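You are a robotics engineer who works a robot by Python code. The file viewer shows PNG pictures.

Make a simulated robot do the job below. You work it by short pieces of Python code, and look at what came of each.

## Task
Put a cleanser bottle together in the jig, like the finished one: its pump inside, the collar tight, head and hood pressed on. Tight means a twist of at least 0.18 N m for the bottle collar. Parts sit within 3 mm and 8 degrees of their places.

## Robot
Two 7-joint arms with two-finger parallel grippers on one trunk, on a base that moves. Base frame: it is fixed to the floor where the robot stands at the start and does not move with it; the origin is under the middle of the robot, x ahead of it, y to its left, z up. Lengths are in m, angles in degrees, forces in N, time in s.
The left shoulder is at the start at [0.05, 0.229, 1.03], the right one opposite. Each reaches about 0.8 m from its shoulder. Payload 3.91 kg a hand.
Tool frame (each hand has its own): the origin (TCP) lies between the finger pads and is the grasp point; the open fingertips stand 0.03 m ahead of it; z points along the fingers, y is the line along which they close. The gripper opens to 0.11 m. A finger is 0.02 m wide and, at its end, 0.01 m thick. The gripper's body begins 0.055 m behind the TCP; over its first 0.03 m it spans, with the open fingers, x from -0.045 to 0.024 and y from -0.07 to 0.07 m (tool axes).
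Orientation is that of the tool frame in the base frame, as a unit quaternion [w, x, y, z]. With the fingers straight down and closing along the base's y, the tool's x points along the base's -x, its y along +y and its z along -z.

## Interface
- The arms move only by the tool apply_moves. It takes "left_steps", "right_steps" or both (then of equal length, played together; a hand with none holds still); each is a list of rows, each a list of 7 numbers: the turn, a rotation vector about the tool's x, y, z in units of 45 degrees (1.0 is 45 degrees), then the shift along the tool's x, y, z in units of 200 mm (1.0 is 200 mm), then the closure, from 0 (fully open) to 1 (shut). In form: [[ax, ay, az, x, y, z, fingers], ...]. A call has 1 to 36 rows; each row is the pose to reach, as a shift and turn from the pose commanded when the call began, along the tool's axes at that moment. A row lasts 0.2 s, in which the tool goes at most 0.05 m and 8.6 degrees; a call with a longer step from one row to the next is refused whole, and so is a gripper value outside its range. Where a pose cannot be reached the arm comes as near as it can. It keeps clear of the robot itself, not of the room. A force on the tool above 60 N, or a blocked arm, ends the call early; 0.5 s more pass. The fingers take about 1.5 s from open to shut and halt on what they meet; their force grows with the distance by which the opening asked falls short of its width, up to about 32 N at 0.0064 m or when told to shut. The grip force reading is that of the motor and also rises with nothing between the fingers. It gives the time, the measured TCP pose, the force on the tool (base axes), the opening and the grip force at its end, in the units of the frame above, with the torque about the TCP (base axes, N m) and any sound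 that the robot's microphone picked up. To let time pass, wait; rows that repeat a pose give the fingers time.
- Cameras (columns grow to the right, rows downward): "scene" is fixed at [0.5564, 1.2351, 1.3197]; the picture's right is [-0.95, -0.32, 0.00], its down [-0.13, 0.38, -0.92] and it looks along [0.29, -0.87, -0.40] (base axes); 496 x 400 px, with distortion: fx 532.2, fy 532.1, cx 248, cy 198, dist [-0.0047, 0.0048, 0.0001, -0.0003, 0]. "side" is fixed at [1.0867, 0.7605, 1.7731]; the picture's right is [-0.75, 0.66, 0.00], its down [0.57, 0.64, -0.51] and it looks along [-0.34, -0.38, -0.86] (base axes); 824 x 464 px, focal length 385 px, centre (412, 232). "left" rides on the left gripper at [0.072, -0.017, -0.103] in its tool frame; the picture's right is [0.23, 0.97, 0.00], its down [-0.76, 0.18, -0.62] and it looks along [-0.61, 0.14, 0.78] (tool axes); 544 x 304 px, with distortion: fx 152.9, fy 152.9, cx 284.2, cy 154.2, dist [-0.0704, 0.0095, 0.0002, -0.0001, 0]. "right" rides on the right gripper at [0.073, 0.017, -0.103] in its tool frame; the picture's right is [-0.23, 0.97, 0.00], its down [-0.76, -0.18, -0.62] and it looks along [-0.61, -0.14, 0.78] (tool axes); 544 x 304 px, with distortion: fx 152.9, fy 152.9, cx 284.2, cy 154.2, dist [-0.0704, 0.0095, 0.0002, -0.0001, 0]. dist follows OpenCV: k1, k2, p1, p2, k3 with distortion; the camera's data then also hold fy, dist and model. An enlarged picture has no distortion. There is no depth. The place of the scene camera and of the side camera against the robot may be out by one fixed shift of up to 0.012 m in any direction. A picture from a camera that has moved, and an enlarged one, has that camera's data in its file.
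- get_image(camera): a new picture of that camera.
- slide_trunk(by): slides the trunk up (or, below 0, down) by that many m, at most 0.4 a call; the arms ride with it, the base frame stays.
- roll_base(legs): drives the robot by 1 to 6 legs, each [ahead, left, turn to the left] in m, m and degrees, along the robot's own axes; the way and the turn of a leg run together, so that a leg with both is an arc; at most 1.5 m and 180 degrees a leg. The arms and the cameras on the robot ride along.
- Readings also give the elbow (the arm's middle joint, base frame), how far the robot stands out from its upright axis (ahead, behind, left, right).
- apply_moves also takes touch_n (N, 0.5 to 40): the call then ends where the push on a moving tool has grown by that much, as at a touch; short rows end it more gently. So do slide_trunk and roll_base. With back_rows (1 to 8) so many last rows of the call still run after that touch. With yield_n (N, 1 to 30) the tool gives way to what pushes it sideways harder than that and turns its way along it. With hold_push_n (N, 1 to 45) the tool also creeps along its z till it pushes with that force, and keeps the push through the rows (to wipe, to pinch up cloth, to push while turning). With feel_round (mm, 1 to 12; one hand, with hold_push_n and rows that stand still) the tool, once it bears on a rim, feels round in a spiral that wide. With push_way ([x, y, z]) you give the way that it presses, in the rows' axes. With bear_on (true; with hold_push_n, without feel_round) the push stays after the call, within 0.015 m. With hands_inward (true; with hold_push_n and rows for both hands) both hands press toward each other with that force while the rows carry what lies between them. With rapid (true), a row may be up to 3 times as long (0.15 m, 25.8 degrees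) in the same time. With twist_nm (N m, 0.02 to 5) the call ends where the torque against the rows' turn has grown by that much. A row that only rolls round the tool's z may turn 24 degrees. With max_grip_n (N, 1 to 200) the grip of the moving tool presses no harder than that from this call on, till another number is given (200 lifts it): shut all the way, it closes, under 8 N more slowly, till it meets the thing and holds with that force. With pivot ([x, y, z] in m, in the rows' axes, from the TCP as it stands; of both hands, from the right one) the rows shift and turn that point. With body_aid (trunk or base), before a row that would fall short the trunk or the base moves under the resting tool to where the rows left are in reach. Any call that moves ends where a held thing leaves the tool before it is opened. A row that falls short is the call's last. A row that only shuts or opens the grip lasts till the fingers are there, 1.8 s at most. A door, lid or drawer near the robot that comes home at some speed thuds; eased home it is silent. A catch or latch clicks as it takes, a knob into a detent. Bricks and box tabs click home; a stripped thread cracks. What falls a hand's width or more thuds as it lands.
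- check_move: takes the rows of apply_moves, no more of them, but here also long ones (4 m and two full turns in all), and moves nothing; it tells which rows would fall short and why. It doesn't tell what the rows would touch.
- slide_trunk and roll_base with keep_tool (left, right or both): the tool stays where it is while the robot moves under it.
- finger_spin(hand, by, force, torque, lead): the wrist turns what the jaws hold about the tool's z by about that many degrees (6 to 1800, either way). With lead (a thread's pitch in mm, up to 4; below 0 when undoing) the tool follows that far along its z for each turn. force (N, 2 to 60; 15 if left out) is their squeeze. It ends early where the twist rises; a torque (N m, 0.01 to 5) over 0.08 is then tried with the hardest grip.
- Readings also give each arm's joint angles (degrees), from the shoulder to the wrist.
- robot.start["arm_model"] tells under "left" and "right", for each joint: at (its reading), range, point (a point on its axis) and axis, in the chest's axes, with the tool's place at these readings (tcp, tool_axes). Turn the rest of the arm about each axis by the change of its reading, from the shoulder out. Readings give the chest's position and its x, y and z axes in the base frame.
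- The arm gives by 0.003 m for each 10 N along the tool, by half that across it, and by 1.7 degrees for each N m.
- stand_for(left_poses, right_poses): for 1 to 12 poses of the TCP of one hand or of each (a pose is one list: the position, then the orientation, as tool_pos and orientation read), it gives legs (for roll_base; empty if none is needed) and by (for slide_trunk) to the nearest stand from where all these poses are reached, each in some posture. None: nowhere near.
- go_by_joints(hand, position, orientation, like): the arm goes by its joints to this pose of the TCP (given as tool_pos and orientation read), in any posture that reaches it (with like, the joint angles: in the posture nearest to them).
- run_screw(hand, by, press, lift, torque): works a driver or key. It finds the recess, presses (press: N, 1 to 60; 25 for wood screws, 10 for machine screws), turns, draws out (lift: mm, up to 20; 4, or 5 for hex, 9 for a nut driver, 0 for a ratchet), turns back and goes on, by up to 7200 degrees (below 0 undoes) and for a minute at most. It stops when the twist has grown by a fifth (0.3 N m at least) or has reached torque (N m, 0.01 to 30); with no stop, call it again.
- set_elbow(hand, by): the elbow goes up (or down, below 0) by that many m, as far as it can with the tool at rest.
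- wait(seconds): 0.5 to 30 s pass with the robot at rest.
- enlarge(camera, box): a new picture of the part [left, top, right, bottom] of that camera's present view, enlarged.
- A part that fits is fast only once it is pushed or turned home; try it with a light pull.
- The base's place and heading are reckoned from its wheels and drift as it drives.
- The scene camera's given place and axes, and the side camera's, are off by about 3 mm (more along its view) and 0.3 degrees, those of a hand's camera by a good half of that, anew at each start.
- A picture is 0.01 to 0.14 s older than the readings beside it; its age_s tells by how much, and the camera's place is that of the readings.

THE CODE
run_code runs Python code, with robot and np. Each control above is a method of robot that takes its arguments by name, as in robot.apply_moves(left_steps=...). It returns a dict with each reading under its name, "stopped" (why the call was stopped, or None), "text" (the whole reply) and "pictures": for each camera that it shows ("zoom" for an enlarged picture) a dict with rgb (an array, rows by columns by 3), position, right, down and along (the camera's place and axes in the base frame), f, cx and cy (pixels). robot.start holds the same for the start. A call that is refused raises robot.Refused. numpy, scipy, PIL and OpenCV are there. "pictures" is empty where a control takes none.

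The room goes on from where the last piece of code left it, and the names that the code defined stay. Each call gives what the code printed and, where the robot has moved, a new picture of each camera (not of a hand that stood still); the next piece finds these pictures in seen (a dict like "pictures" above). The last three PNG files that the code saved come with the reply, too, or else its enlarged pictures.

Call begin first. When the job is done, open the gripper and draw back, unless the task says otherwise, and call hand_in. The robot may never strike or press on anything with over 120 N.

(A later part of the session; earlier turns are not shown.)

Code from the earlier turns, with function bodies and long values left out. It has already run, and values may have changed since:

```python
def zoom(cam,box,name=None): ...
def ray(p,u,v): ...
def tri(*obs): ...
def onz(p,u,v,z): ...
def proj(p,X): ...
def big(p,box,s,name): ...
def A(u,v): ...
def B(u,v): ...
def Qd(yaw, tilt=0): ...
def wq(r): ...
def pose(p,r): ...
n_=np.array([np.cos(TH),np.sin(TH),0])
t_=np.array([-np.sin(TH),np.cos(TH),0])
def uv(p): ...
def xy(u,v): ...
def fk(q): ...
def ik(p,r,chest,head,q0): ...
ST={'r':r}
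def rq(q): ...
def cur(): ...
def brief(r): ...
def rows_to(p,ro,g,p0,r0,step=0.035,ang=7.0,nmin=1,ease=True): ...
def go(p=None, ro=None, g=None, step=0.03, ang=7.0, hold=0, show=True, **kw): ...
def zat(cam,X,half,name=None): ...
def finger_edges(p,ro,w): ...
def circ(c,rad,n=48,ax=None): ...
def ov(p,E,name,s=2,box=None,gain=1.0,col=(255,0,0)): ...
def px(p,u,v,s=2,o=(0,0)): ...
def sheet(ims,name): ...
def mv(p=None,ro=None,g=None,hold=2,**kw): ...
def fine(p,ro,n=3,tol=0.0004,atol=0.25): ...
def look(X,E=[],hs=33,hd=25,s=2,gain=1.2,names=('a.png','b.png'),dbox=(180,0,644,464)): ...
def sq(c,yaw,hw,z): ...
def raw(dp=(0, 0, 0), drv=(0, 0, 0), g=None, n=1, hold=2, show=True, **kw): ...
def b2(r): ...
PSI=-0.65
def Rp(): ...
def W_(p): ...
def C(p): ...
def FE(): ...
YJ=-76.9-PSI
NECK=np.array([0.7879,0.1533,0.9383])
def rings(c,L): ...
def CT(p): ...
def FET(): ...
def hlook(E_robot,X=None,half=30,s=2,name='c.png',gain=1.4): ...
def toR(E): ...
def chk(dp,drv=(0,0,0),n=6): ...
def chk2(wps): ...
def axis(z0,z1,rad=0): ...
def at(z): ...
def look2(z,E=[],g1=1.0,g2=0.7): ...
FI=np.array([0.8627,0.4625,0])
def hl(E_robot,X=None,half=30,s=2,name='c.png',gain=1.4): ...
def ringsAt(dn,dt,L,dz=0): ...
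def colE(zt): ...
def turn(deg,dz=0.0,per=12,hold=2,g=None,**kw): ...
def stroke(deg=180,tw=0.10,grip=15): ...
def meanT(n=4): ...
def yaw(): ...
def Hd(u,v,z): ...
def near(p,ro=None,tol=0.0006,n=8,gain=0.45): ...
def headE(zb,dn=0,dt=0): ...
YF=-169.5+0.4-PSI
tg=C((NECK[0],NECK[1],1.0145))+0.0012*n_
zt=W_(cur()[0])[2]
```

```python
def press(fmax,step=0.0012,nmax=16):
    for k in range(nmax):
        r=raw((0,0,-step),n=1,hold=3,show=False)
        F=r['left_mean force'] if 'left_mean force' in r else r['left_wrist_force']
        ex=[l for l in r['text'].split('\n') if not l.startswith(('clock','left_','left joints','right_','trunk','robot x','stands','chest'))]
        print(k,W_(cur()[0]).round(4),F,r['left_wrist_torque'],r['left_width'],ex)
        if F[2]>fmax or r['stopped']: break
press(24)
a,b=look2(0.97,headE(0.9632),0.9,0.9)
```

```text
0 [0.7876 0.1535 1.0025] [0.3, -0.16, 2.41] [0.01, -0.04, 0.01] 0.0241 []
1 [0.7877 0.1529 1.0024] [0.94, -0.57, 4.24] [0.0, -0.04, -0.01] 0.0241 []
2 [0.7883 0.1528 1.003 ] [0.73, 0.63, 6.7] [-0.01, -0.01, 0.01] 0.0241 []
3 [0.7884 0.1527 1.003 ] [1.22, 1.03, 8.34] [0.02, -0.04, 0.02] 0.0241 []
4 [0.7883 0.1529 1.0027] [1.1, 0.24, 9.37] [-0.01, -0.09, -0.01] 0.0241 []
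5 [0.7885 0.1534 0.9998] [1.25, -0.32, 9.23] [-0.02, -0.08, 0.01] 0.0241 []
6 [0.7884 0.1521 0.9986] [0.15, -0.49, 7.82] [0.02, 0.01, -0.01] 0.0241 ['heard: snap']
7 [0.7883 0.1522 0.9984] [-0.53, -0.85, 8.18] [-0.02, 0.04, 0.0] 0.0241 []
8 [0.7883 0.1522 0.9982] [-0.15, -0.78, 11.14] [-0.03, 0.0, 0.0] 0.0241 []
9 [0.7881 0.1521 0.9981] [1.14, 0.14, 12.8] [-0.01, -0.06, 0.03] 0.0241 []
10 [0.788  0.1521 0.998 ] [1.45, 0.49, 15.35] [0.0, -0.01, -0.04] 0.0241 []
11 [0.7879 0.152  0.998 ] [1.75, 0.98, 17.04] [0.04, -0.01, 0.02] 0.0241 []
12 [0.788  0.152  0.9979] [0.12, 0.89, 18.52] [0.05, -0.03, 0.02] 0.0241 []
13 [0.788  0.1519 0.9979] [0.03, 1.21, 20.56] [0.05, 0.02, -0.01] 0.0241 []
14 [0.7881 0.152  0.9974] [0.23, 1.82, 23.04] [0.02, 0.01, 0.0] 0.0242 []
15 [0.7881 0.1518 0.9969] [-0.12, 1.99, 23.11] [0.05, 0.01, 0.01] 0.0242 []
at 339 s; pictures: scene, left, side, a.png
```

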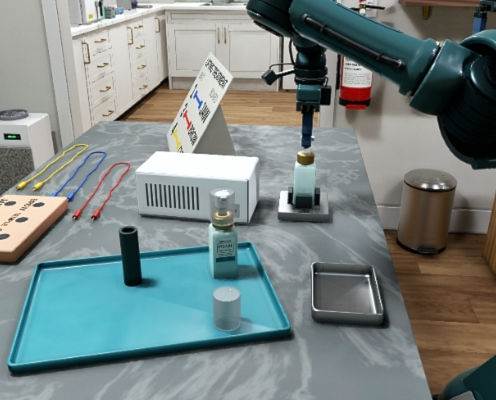

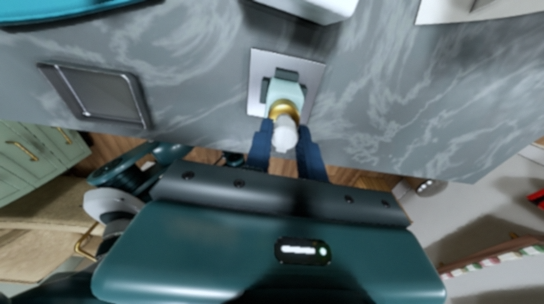

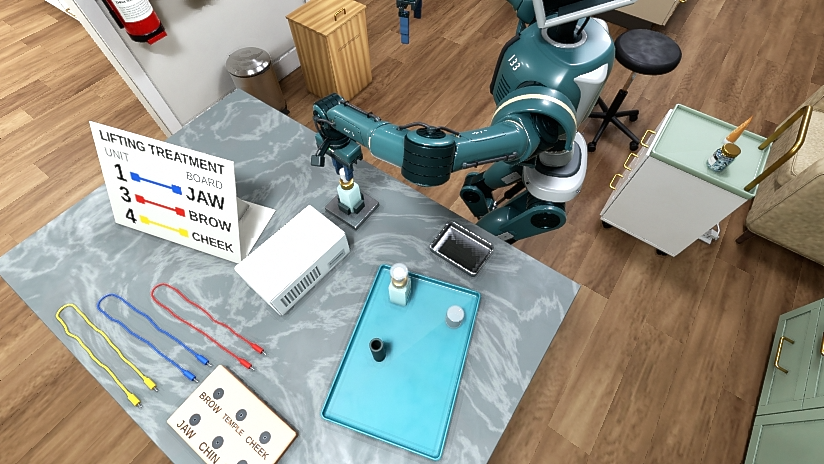

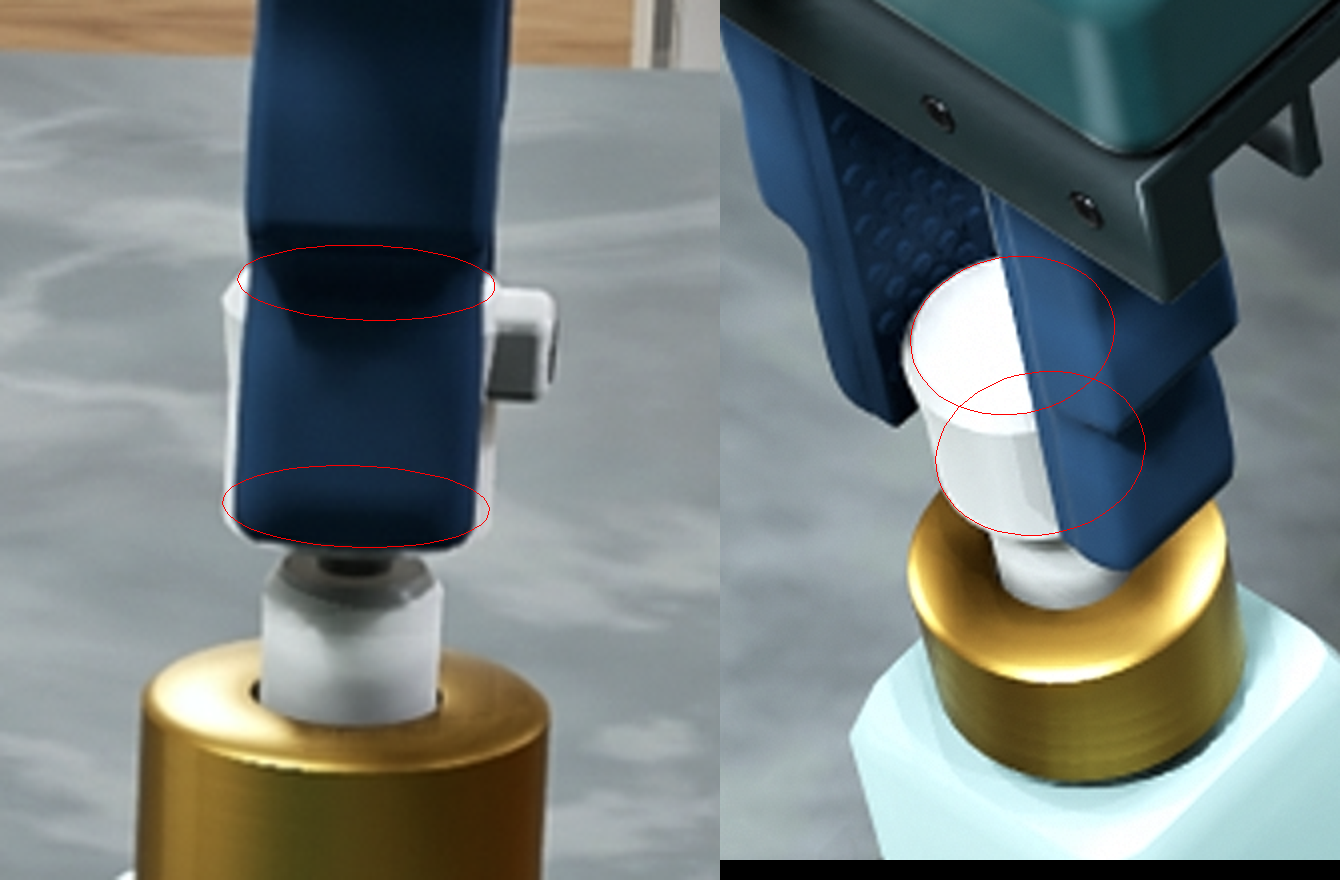

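```python
def unload(nmax=14):
    for k in range(nmax):
        F=ST['r'].get('left_mean force',ST['r']['left_wrist_force'])
        if F[2]<1.5: break
        r=raw((0,0,min(0.004,max(0.0006,F[2]*0.00025))),n=2,hold=3,show=False)
        print(k,W_(cur()[0]).round(4),r['left_mean force'])
unload()
r=raw(g=1-0.042/0.11,hold=2)
r=raw((0,0,0.07),n=6)
r=turn(-92,per=20)
a,b=look2(0.965,headE(0.9632),0.9,0.7)
HO=np.array([0.8037,0.6012,0])
a=zat('scene',(HO[0],HO[1],0.838),36,'hs'); b=zat('side',(HO[0],HO[1],0.84),20,'hd')
E=rings(HO,[(0.0215,0.811),(0.0215,0.8645)])
sheet([ov(a,E,None,2,(100,20,400,380),1.0),ov(b,E,None,2,(250,40,570,420),1.0)],'b.png')
```

```text
0 [0.7882 0.1519 0.9969] [-0.26, 0.5, 16.45]
1 [0.7883 0.152  0.9969] [-0.54, -1.29, 8.44]
2 [0.7883 0.1525 0.9971] [-0.54, -1.1, 5.47]
3 [0.7882 0.1541 0.9979] [-0.26, -0.67, 3.8]
4 [0.7881 0.154  0.9979] [-0.49, -0.59, 2.37]
5 [0.7881 0.154  0.9979] [-0.04, -0.7, 2.53]
6 [0.7881 0.154  0.9979] [0.52, -0.84, 0.46]
t 348.1 p [0.7821 0.1653 0.9904] z [-0.0016 -0.0042 -1.    ] yaw -168.75 F [0.0, -0.3, 0.6] T [0.03, 0.01, 0.02] w 0.0422 gf 0.1 stop None
    ['left_mean force: [-0.26, 0.12, 0.28]', "left joints allow a turn about the tool's z of: [90.0, -260.0]"]
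t 349.8 p [0.7825 0.1649 1.061 ] z [ 0.0004 -0.004  -1.    ] yaw -168.86 F [0.1, 0.7, 0.4] T [-0.01, 0.01, 0.01] w 0.0422 gf 0.1 stop None
    ['left_mean force: [-0.25, 0.21, 0.34]', "left joints allow a turn about the tool's z of: [90.0, -260.0]"]
t 351.4 p [0.7811 0.1641 1.0614] z [ 0.0028  0.0003 -1.    ] yaw -76.51 F [0.7, 0.9, 0.0] T [0.0, 0.02, 0.02] w 0.0422 gf 0.0 stop None
    ['left_mean force: [-0.27, 0.23, 0.11]', "left joints allow a turn about the tool's z of: [180.0, -170.0]"]
at 351 s; pictures: scene, left, side, a.png, b.png
```

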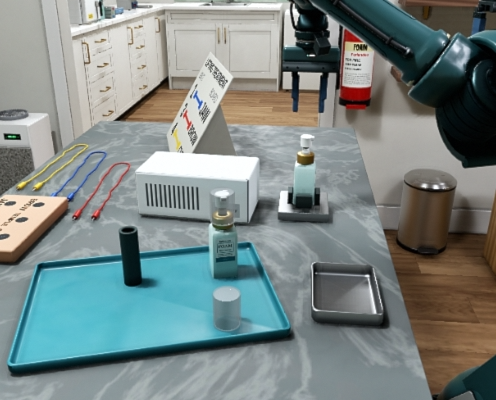

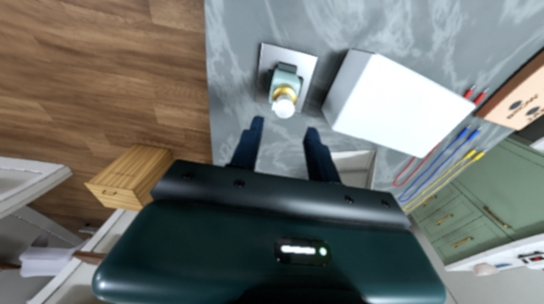

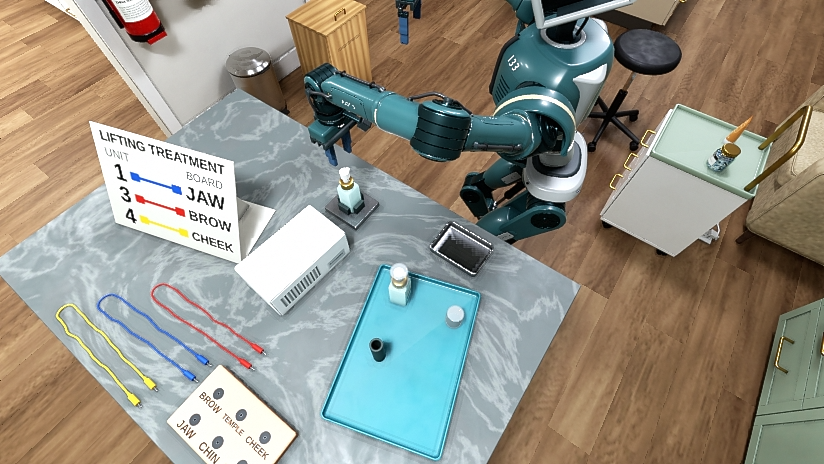

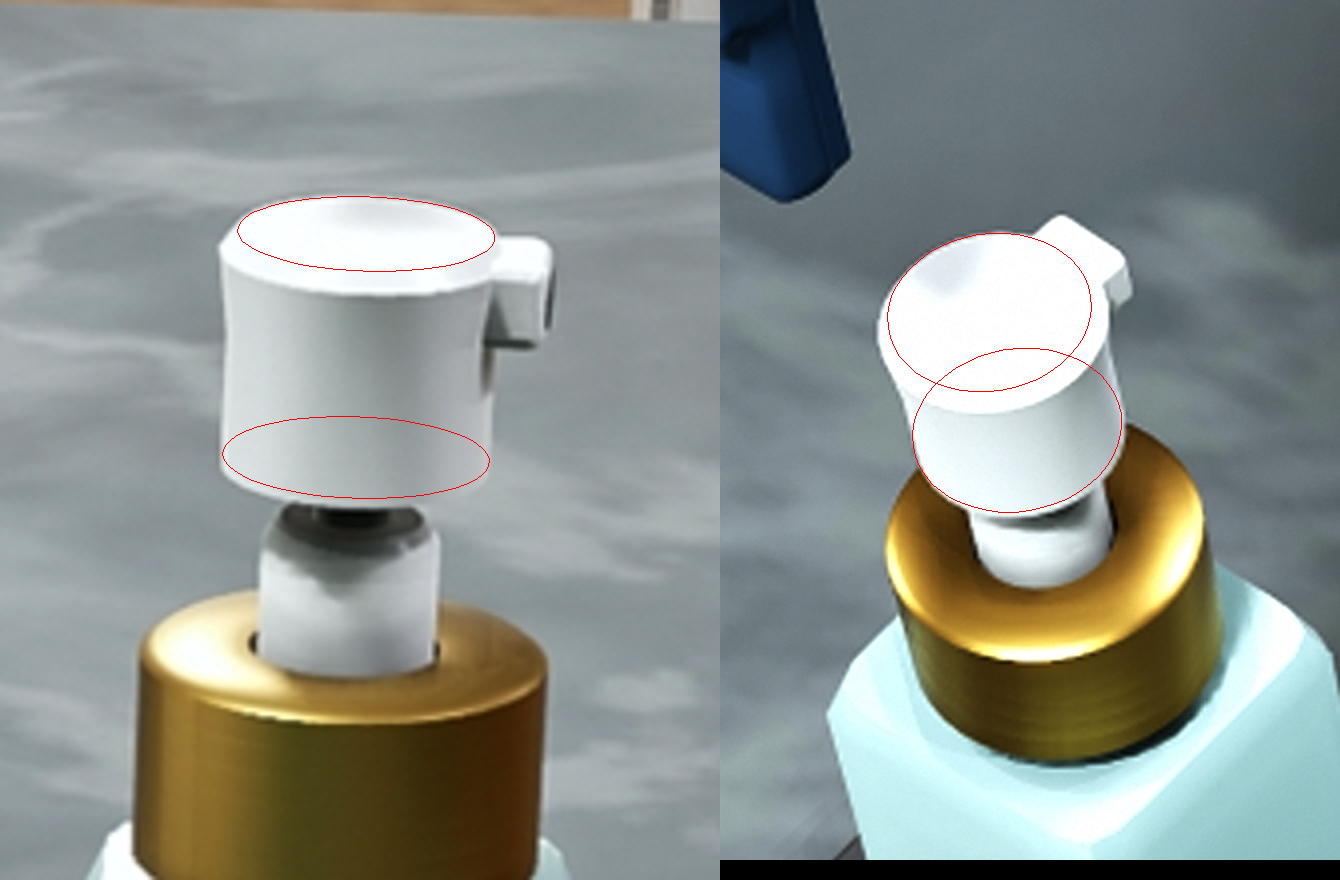

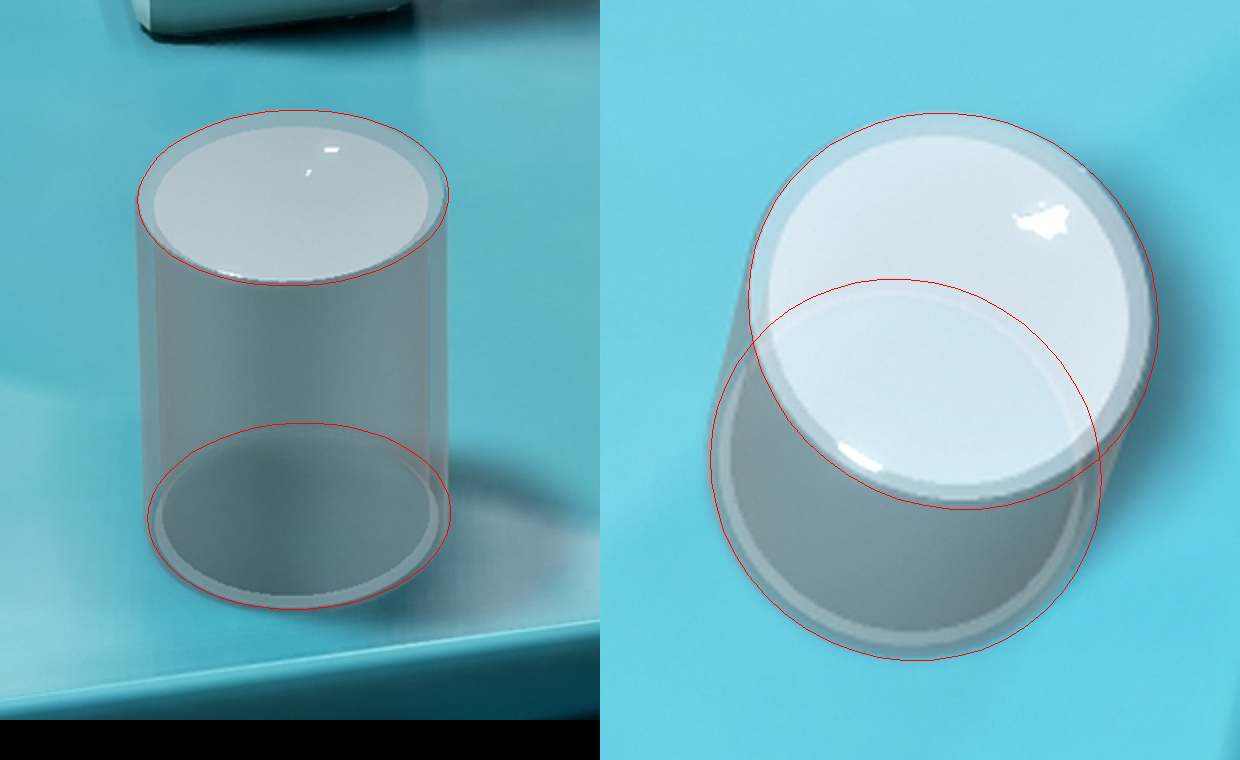

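```python
HO=np.array([0.8037,0.6011,0]); YO=-68
LO=np.array([0.003,0.0008,-0.0008])
w1=(C((0.85,0.40,1.07)),Qd(YO)); w2=(CT((HO[0],HO[1],1.03)),Qd(YO)); w3=(CT((HO[0],HO[1],0.86)),Qd(YO))
t=chk2([w1,w2,w3])
if t.startswith('every'):
    r=mv(*w1,1-0.062/0.11); print(r['left_elbow']); r=mv(*w2); print(r['left_elbow'])
    r=mv(CT((HO[0],HO[1],0.905)),Qd(YO),step=0.02); print(r['left_elbow'])
    near(CT((HO[0],HO[1],0.905)),Qd(YO),n=4)
E=rings(HO,[(0.0215,0.811),(0.0215,0.8645)])
a=zat('scene',(HO[0],HO[1],0.865),45,'ls'); ov(a,FET()+E,'a.png',2,None,1.2)
P,Ro=cur(); p=hl(finger_edges(P,Ro,ST['r']['left_width'])+toR(E),half=40)
```

```text
every row is in reach
t 354.3 p [0.842  0.4119 1.06  ] z [-0.0033  0.0022 -1.    ] yaw -68.4 F [-0.2, 0.1, 0.8] T [-0.02, -0.02, 0.01] w 0.0619 gf 0.2 stop None
    ['left_mean force: [0.24, 0.4, 0.09]', "left joints allow a turn about the tool's z of: [170.0, -170.0]"]
    q [-38.0, 81.1, 62.6, 109.2, 91.3, -115.3, 0.7] ch [0.257, 0.3924, 1.1519]
[0.7284, 0.6611, 1.1216]
t 355.7 p [0.8133 0.5262 1.0385] z [ 0.0044 -0.0078 -1.    ] yaw -67.82 F [-0.2, 0.0, -0.5] T [0.04, 0.03, 0.02] w 0.0619 gf 0.1 stop None
    ['left hand out of reach, approached as far as the arm can: row 5 (row 5: joint 1, 6 at its end (1 is at the shoulder); short by 0.031 m and 0.0 degrees)', "left joints allow a turn about the tool's z of: [150.0, -180.0]"]
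    q [-65.4, 60.1, 91.6, 118.1, 90.0, -115.6, -13.4] ch [0.2571, 0.3922, 1.1521]
[0.6388, 0.734, 1.0952]
t 357.9 p [0.788  0.6114 0.8987] z [ 0.0011  0.0017 -1.    ] yaw -67.98 F [0.3, -0.2, 0.3] T [0.04, 0.0, 0.0] w 0.0619 gf 0.0 stop None
    ['left_mean force: [-0.13, 0.3, 0.08]', "left joints allow a turn about the tool's z of: [140.0, -210.0]"]
    q [-59.0, 36.5, 72.7, 118.6, 69.2, -103.5, -35.0] ch [0.2573, 0.392, 1.1528]
[0.5296, 0.7551, 1.0246]
near 1 [ 0.2 -0.2 -0.3]
t 358.6 p [0.7894 0.6119 0.8986] z [ 0.0011  0.0017 -1.    ] yaw -67.98 F [0.0, -0.3, -0.3] T [0.0, 0.02, -0.05] w 0.0619 gf 0.0 stop None
    ['left_mean force: [0.36, 0.13, -0.3]', "left joints allow a turn about the tool's z of: [140.0, -210.0]"]
at 359 s; pictures: scene, left, side, a.png, c.png
```

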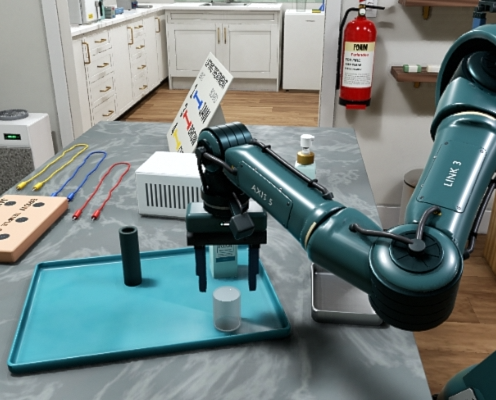

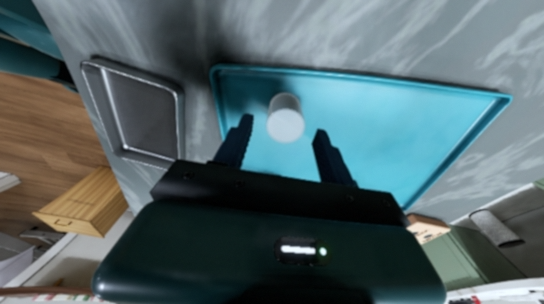

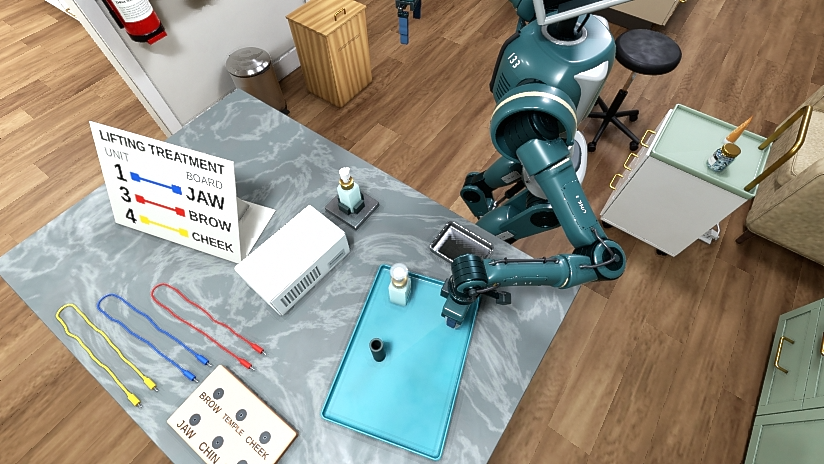

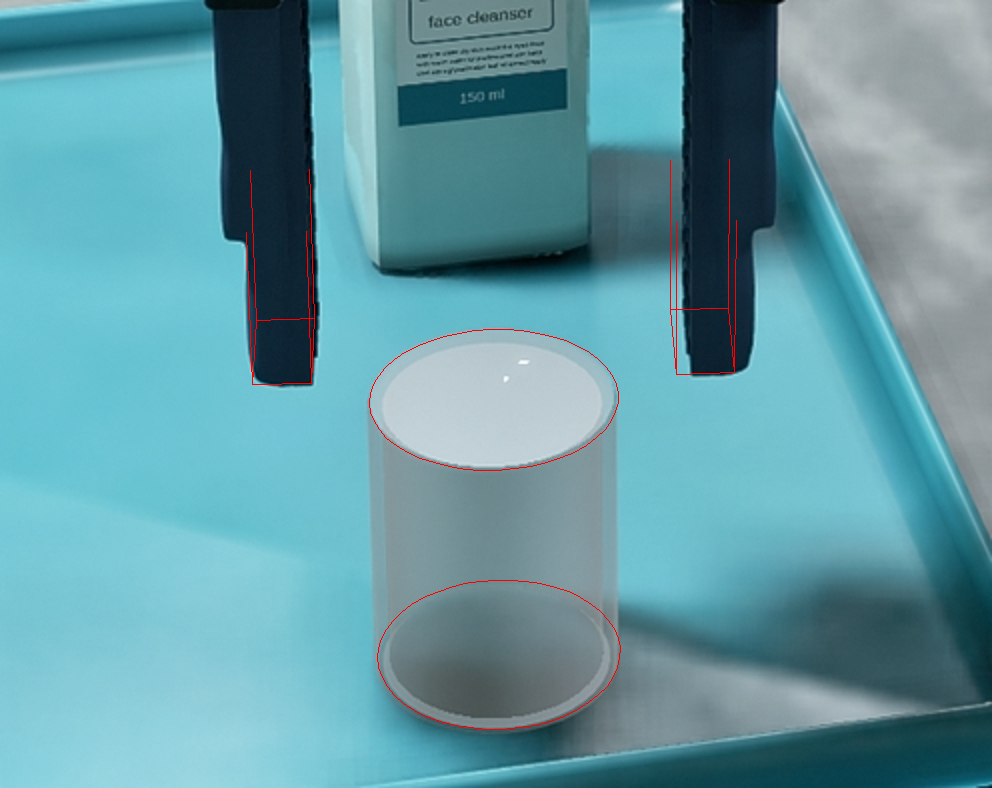

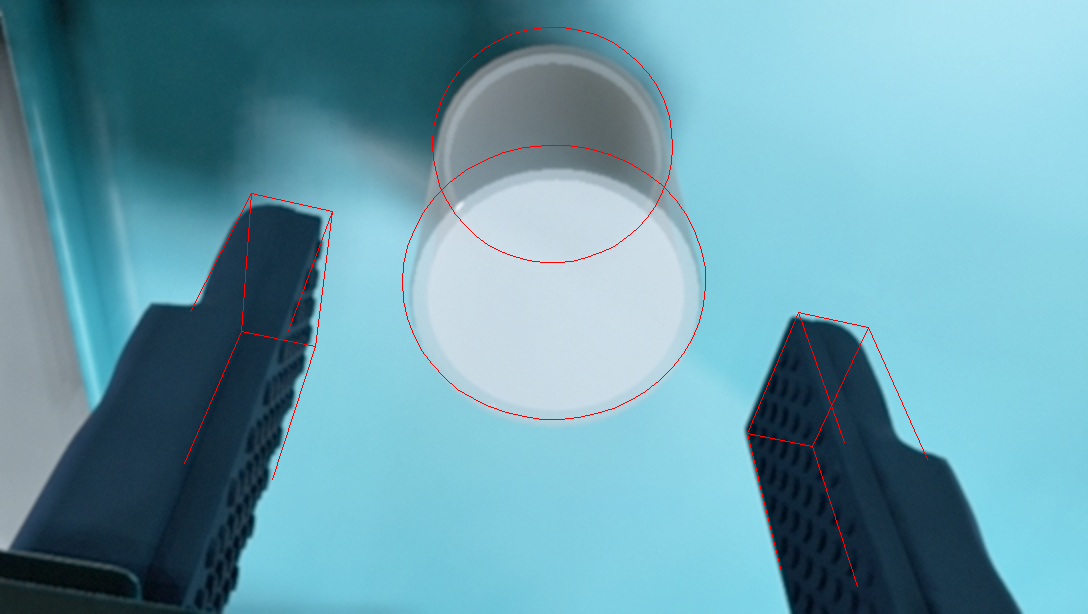

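```python
P,Ro=cur()
tg=P+Ro.apply([-0.0012,0.0009,0]); tg[2]=CT((HO[0],HO[1],0.859))[2]
r=raw(tg-P,n=6,g=1-0.054/0.11,touch_n=3); print(r['left_elbow'])
near(tg)
r=raw(g=1-0.049/0.11,hold=1)
r=raw(g=1.0,hold=4,max_grip_n=7)
r=raw(g=1.0,hold=3,max_grip_n=16)
GO=cur()
if 0.039<r['left_width']<0.045:
    r=raw((0,0,0.02),n=3); r=raw((0,0,0.05),n=4); print(r['left_joint angles'])
a=zat('scene',(FI[0],FI[1],0.9),55,'fs'); ov(a,rings(FI,[(0.0215,0.9685),(0.0185,0.906)]),'a.png',2,None,1.1)
w0=(CT((0.90,0.62,1.0)),Qd(YO)); w1=(C((0.96,0.55,1.06)),Qd(YO)); w2=(C((0.96,0.42,1.07)),Qd(YO)); w3=(C((NECK[0],NECK[1],1.08)),Qd(YJ))
t=chk2([w0,w1,w2,w3])
```

```text
t 361.0 p [0.7914 0.6099 0.8514] z [ 0.0011  0.0017 -1.    ] yaw -67.98 F [-0.4, 0.1, -0.5] T [-0.01, -0.03, 0.02] w 0.054 gf 0.1 stop None
    ['left_mean force: [0.24, 0.18, -0.02]', "left joints allow a turn about the tool's z of: [130.0, -220.0]"]
[0.5276, 0.7416, 1.0001]
near 4 [-0.4 -0.1 -0.3]
t 363.9 p [0.7911 0.6112 0.8526] z [ 0.0011  0.0017 -1.    ] yaw -67.98 F [-0.6, 0.3, -0.1] T [0.01, 0.0, 0.01] w 0.054 gf 0.1 stop None
    ['left_mean force: [-0.01, -0.15, 0.14]', "left joints allow a turn about the tool's z of: [130.0, -220.0]"]
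t 364.7 p [0.7912 0.6111 0.8525] z [ 0.0011  0.0017 -1.    ] yaw -67.98 F [-0.7, -0.1, -0.7] T [0.02, 0.01, 0.0] w 0.049 gf 0.0 stop None
    ['left_mean force: [-0.16, 0.03, -0.39]', "left joints allow a turn about the tool's z of: [130.0, -220.0]"]
t 366.5 p [0.7912 0.6111 0.8526] z [ 0.0011  0.0017 -1.    ] yaw -67.98 F [-1.0, -0.4, 0.2] T [0.02, -0.01, -0.01] w 0.0424 gf 5.7 stop None
    ['left_mean force: [-0.13, -0.19, 0.05]', "left joints allow a turn about the tool's z of: [130.0, -220.0]"]
t 367.4 p [0.7912 0.6111 0.8526] z [ 0.0011  0.0017 -1.    ] yaw -67.98 F [0.0, 0.2, 0.7] T [0.01, 0.0, 0.0] w 0.0422 gf 15.4 stop None
    ['left_mean force: [-0.08, -0.13, -0.18]', "left joints allow a turn about the tool's z of: [130.0, -220.0]"]
t 368.5 p [0.7913 0.6108 0.8712] z [ 0.0011  0.0017 -1.    ] yaw -67.98 F [-0.6, -0.2, 0.2] T [0.03, -0.04, -0.03] w 0.0422 gf 15.4 stop None
    ['left_mean force: [0.22, 0.08, 0.3]', "left joints allow a turn about the tool's z of: [130.0, -210.0]"]
t 369.8 p [0.7914 0.6108 0.9229] z [-0.0005  0.0028 -1.    ] yaw -67.98 F [-0.5, -0.7, 0.3] T [-0.02, 0.0, -0.03] w 0.0422 gf 15.5 stop None
    ['left_mean force: [-0.09, 0.22, 0.13]', "left joints allow a turn about the tool's z of: [140.0, -210.0]"]
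[-55.8, 38.1, 76.6, 118.8, 70.2, -110.1, -34.9]
every row is in reach
at 370 s; pictures: scene, left, side, a.png
```

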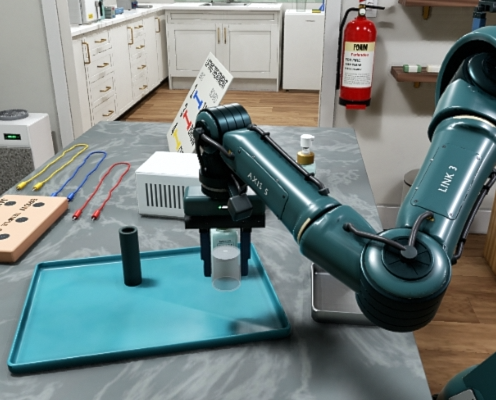

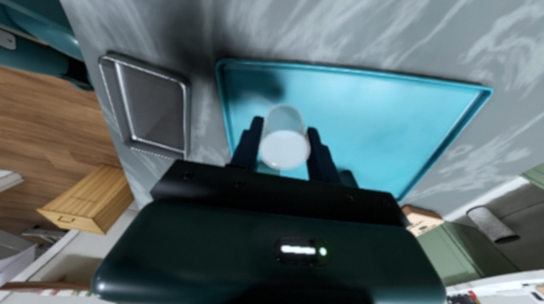

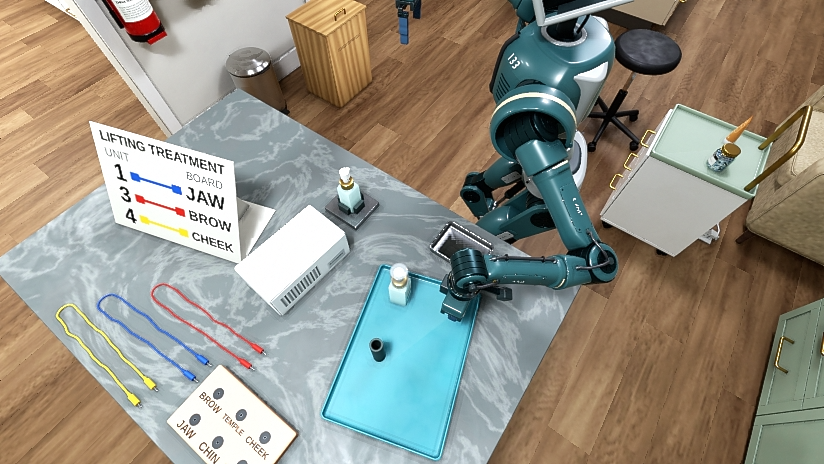

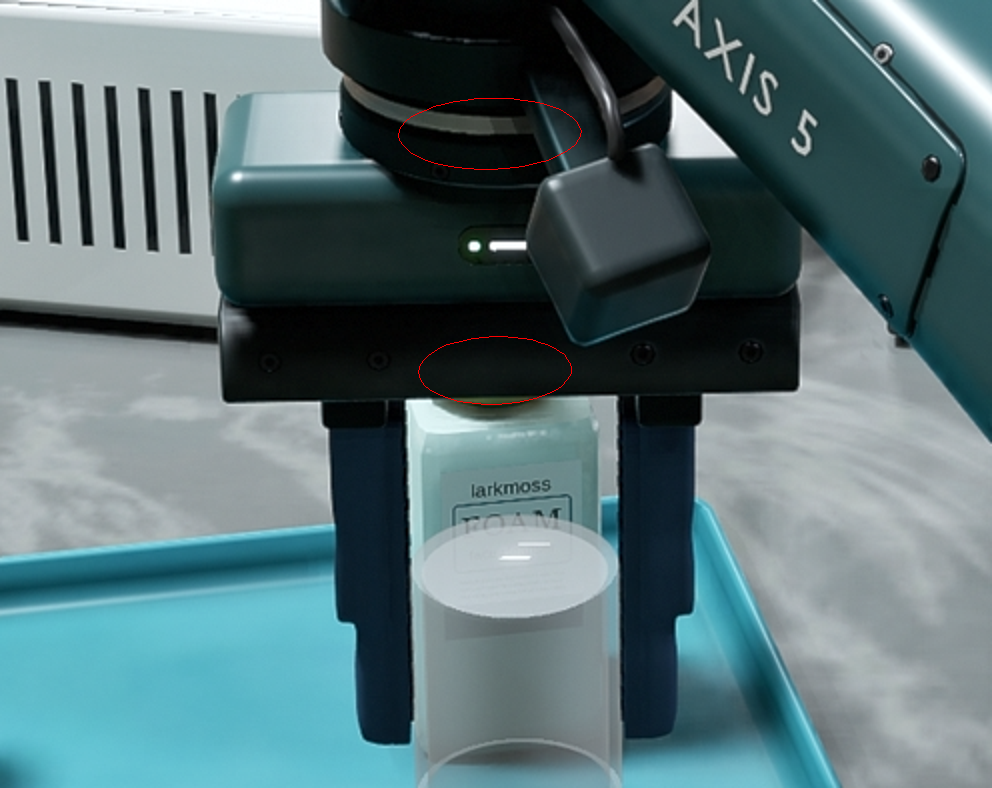

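```python
ok=True
for w in (w0,w1,w2,w3):
    r=mv(*w,step=0.025)
    if np.linalg.norm(cur()[0]-w[0])>0.008 or r['stopped']: ok=False; print('short'); break
if ok:
    r=mv(C((NECK[0],NECK[1],1.04)),Qd(YJ),step=0.015)
    near(C((NECK[0],NECK[1],1.04)),Qd(YJ))
    zt=W_(cur()[0])[2]
    def hoodE(zb,dn=0,dt=0): return ringsAt(dn,dt,[(0.0215,zb),(0.0215,zb+0.0535)])
    def look3(z,E,g1=1.0,g2=0.9):
        a=zat('scene',(NECK[0],NECK[1],z),33,'ls'); b=zat('side',(NECK[0],NECK[1],z),22,'ld')
        sheet([ov(a,E,None,3,(140,20,360,370),g1),ov(b,E,None,2,(250,0,580,464),g2)],'a.png'); return a,b
    a,b=look3(1.005,hoodE(zt-0.048))
```

```text
t 371.3 p [0.886  0.6315 0.9948] z [ 0.0011  0.0017 -1.    ] yaw -67.98 F [-0.1, -0.4, -0.5] T [0.01, 0.0, 0.01] w 0.0422 gf 16.0 stop None
    ['left_mean force: [0.36, 0.6, 0.35]', "left joints allow a turn about the tool's z of: [130.0, -210.0]"]
    q [-55.2, 56.4, 84.8, 95.6, 72.2, -115.4, -42.6] ch [0.2568, 0.3933, 1.1523]
t 372.9 p [0.9496 0.5622 1.0507] z [-0.0005  0.0028 -1.    ] yaw -67.98 F [0.6, 0.1, -0.4] T [0.02, 0.01, 0.02] w 0.0422 gf 14.8 stop None
    ['left_mean force: [0.7, -0.2, 0.07]', "left joints allow a turn about the tool's z of: [130.0, -210.0]"]
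    q [-53.4, 75.7, 81.9, 80.8, 75.9, -115.6, -37.4] ch [0.2569, 0.3934, 1.1528]
t 374.6 p [0.9508 0.4329 1.0607] z [-0.0006 -0.0044 -1.    ] yaw -67.98 F [-0.2, 0.6, 0.0] T [0.01, 0.0, -0.05] w 0.0422 gf 14.7 stop None
    ['left_mean force: [0.23, -0.29, -0.22]', "left joints allow a turn about the tool's z of: [150.0, -190.0]"]
    q [-53.0, 90.0, 71.5, 81.9, 87.4, -108.0, -19.9] ch [0.2569, 0.3934, 1.1528]
t 377.8 p [0.7791 0.1654 1.0733] z [-0.0012 -0.0016 -1.    ] yaw -76.44 F [0.0, -0.4, -0.6] T [0.0, 0.01, -0.01] w 0.0422 gf 15.0 stop None
    ['left_mean force: [0.02, -0.36, 0.11]', "left joints allow a turn about the tool's z of: [180.0, -170.0]"]
    q [-51.8, 128.2, 56.6, 92.9, 112.4, -87.3, 13.8] ch [0.2569, 0.3931, 1.1525]
t 378.9 p [0.7833 0.166  1.0334] z [ 0.0012  0.0016 -1.    ] yaw -76.44 F [-0.4, -0.2, -0.1] T [-0.01, 0.02, -0.02] w 0.0422 gf 15.0 stop None
    ['left_mean force: [-0.04, -0.07, 0.09]', "left joints allow a turn about the tool's z of: [180.0, -170.0]"]
    q [-53.2, 128.6, 51.3, 94.4, 111.5, -80.6, 13.6] ch [0.2573, 0.3932, 1.1517]
near 6 [-0.4 -0.2 -0.6]
t 383.4 p [0.7823 0.1648 1.0331] z [ 0.0012  0.0016 -1.    ] yaw -76.44 F [0.0, -0.1, 0.2] T [-0.01, -0.01, 0.03] w 0.0422 gf 15.0 stop None
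    ['left_mean force: [-0.04, -0.1, -0.11]', "left joints allow a turn about the tool's z of: [190.0, -170.0]"]
at 383 s; pictures: scene, left, side, a.png
```

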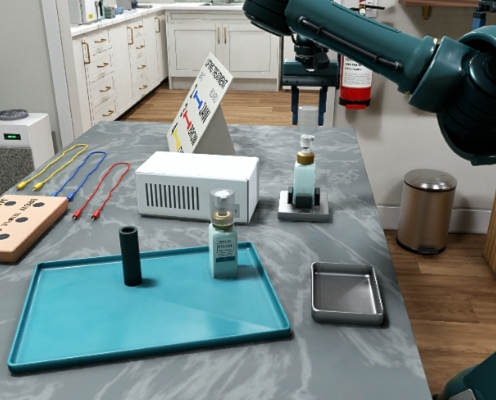

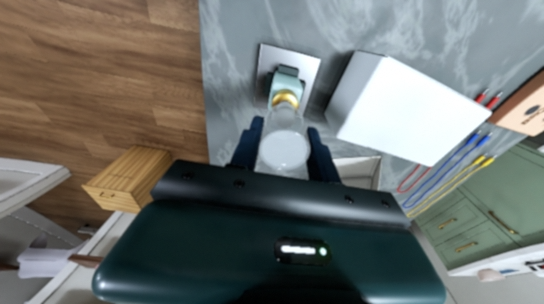

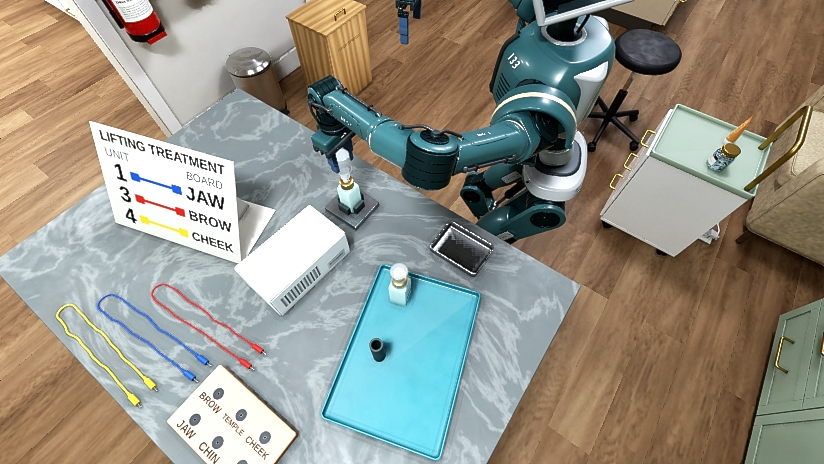

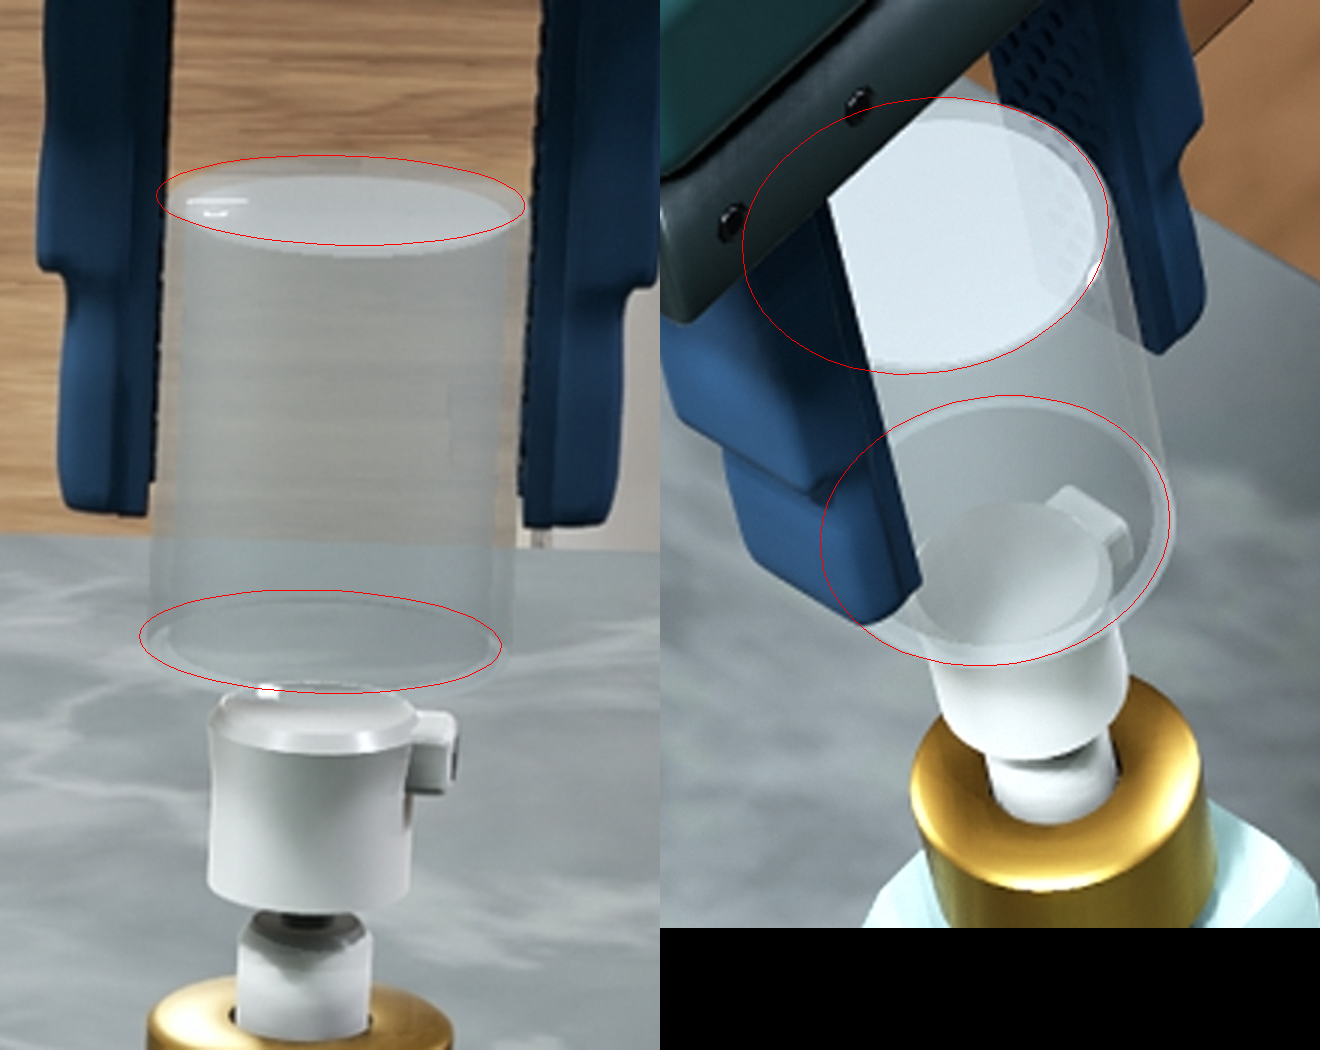

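```python
AX=cur()[0]+0.0009*n_-0.0003*t_
r=raw((0,0,-0.025),n=8,touch_n=2.5)
if not r['stopped']:
    r=raw(at(0.9985)-cur()[0],n=6,touch_n=2.5)
    near(at(0.9985),tol=0.0005)
zt=W_(cur()[0])[2]
a,b=look3(0.97,hoodE(zt-0.0487))
```

```text
t 385.6 p [0.782  0.1645 1.0096] z [ 0.0012  0.0016 -1.    ] yaw -76.44 F [0.3, -0.1, -0.9] T [0.03, -0.05, -0.03] w 0.0422 gf 15.3 stop None
    ['left_mean force: [0.14, -0.28, -0.45]', "left joints allow a turn about the tool's z of: [190.0, -170.0]"]
t 387.4 p [0.7845 0.164  0.9892] z [ 0.0016 -0.0012 -1.    ] yaw -76.44 F [0.5, -0.7, -0.7] T [0.0, 0.0, 0.01] w 0.0422 gf 15.1 stop None
    ['left_mean force: [0.24, -0.04, -0.22]', "left joints allow a turn about the tool's z of: [180.0, -170.0]"]
near 7 [-0.3  0.1 -0.5]
t 392.3 p [0.7835 0.1646 0.9915] z [ 0.0012  0.0016 -1.    ] yaw -76.44 F [0.9, 0.4, -0.4] T [0.03, 0.02, -0.03] w 0.0422 gf 14.6 stop None
    ['left_mean force: [-0.43, 0.18, -0.14]', "left joints allow a turn about the tool's z of: [180.0, -170.0]"]
at 392 s; pictures: scene, left, side, a.png
```

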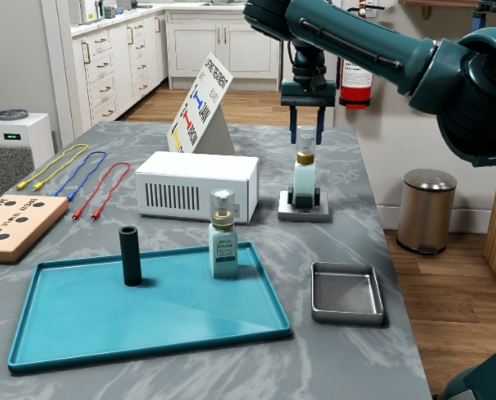

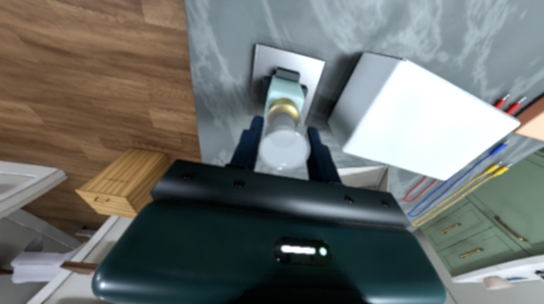

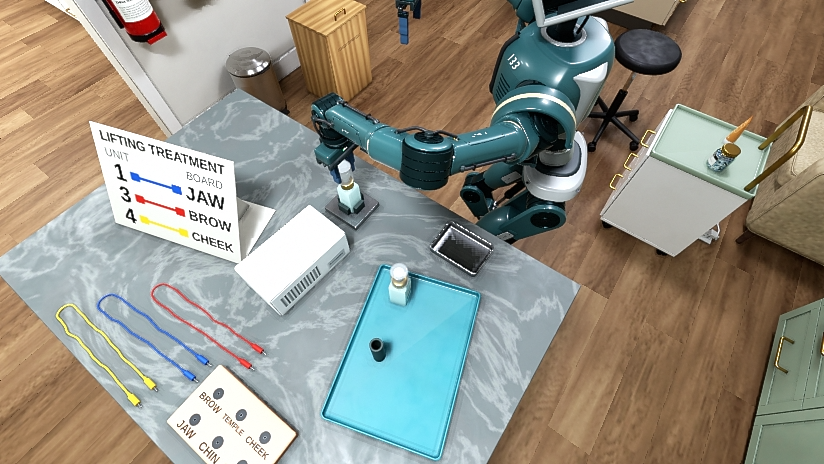

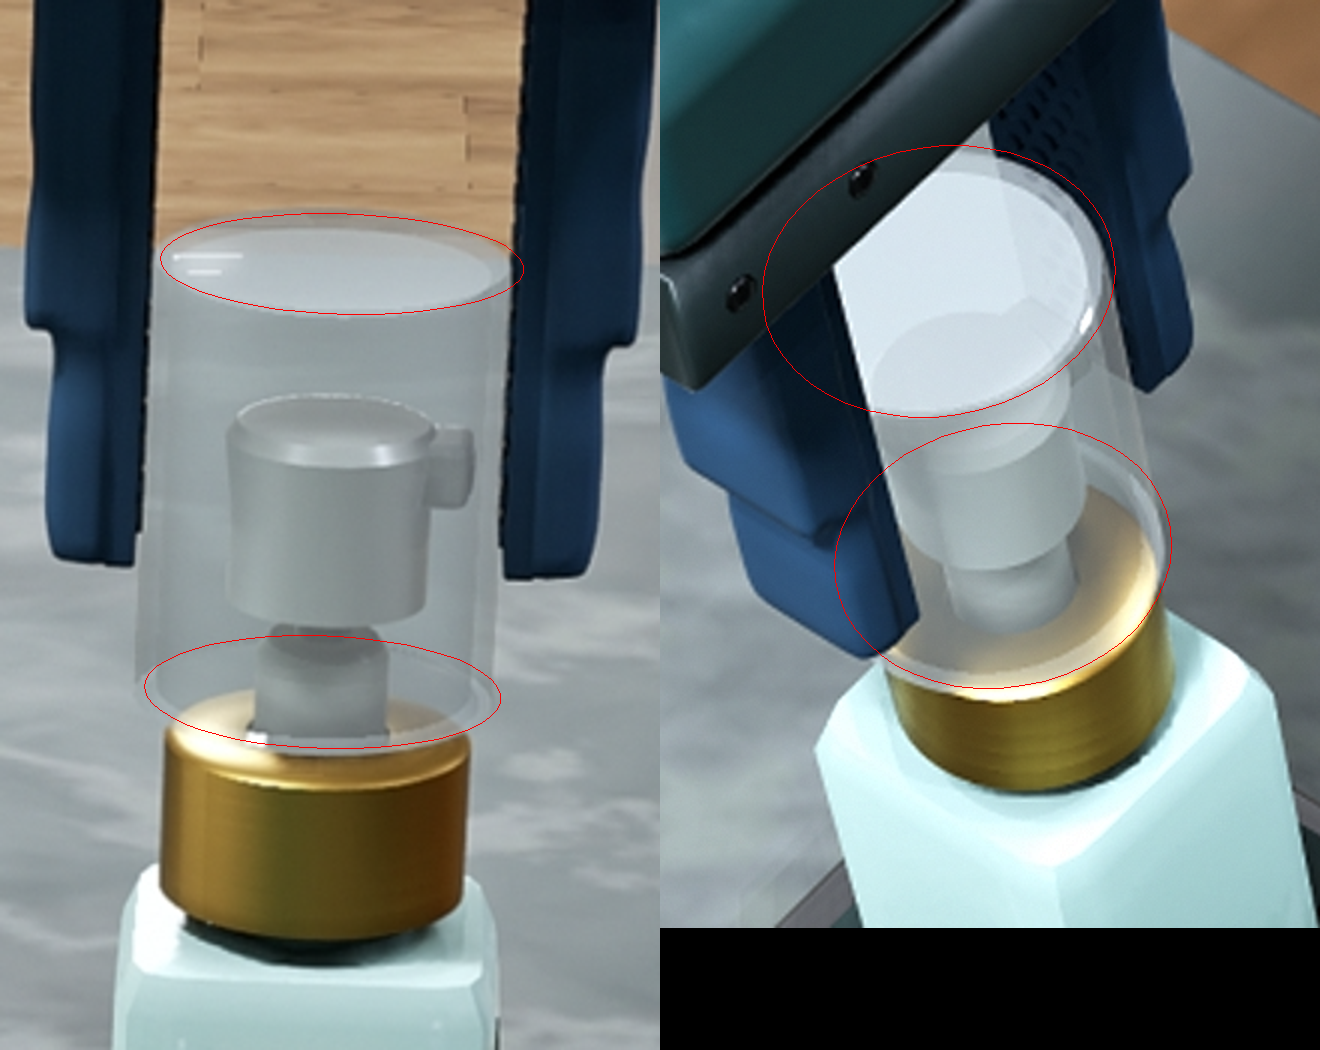

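```python
r=raw(-0.0007*n_,g=1.0,hold=3,max_grip_n=26)
r=raw((0,0,-0.017),n=17,touch_n=4)
zt=W_(cur()[0])[2]; print('hood bottom',zt-0.0487)
a,b=look3(0.965,hoodE(0.9342))
```

```text
t 393.2 p [0.7823 0.1644 0.9917] z [ 0.0016 -0.0012 -1.    ] yaw -75.87 F [1.1, -0.2, -0.4] T [-0.01, 0.03, -0.01] w 0.0418 gf 25.3 stop None
    ['left_mean force: [-0.1, -0.16, -0.03]', "left joints allow a turn about the tool's z of: [180.0, -170.0]"]
t 397.2 p [0.781  0.1643 0.975 ] z [ 0.0012  0.0016 -1.    ] yaw -75.87 F [0.3, 0.1, 2.1] T [0.13, -0.01, -0.01] w 0.0418 gf 25.0 stop None
    ['left_mean force: [-0.17, 0.51, 1.03]', "left joints allow a turn about the tool's z of: [190.0, -170.0]", 'heard: snap']
hood bottom 0.9338
at 397 s; pictures: scene, left, side, a.png
```

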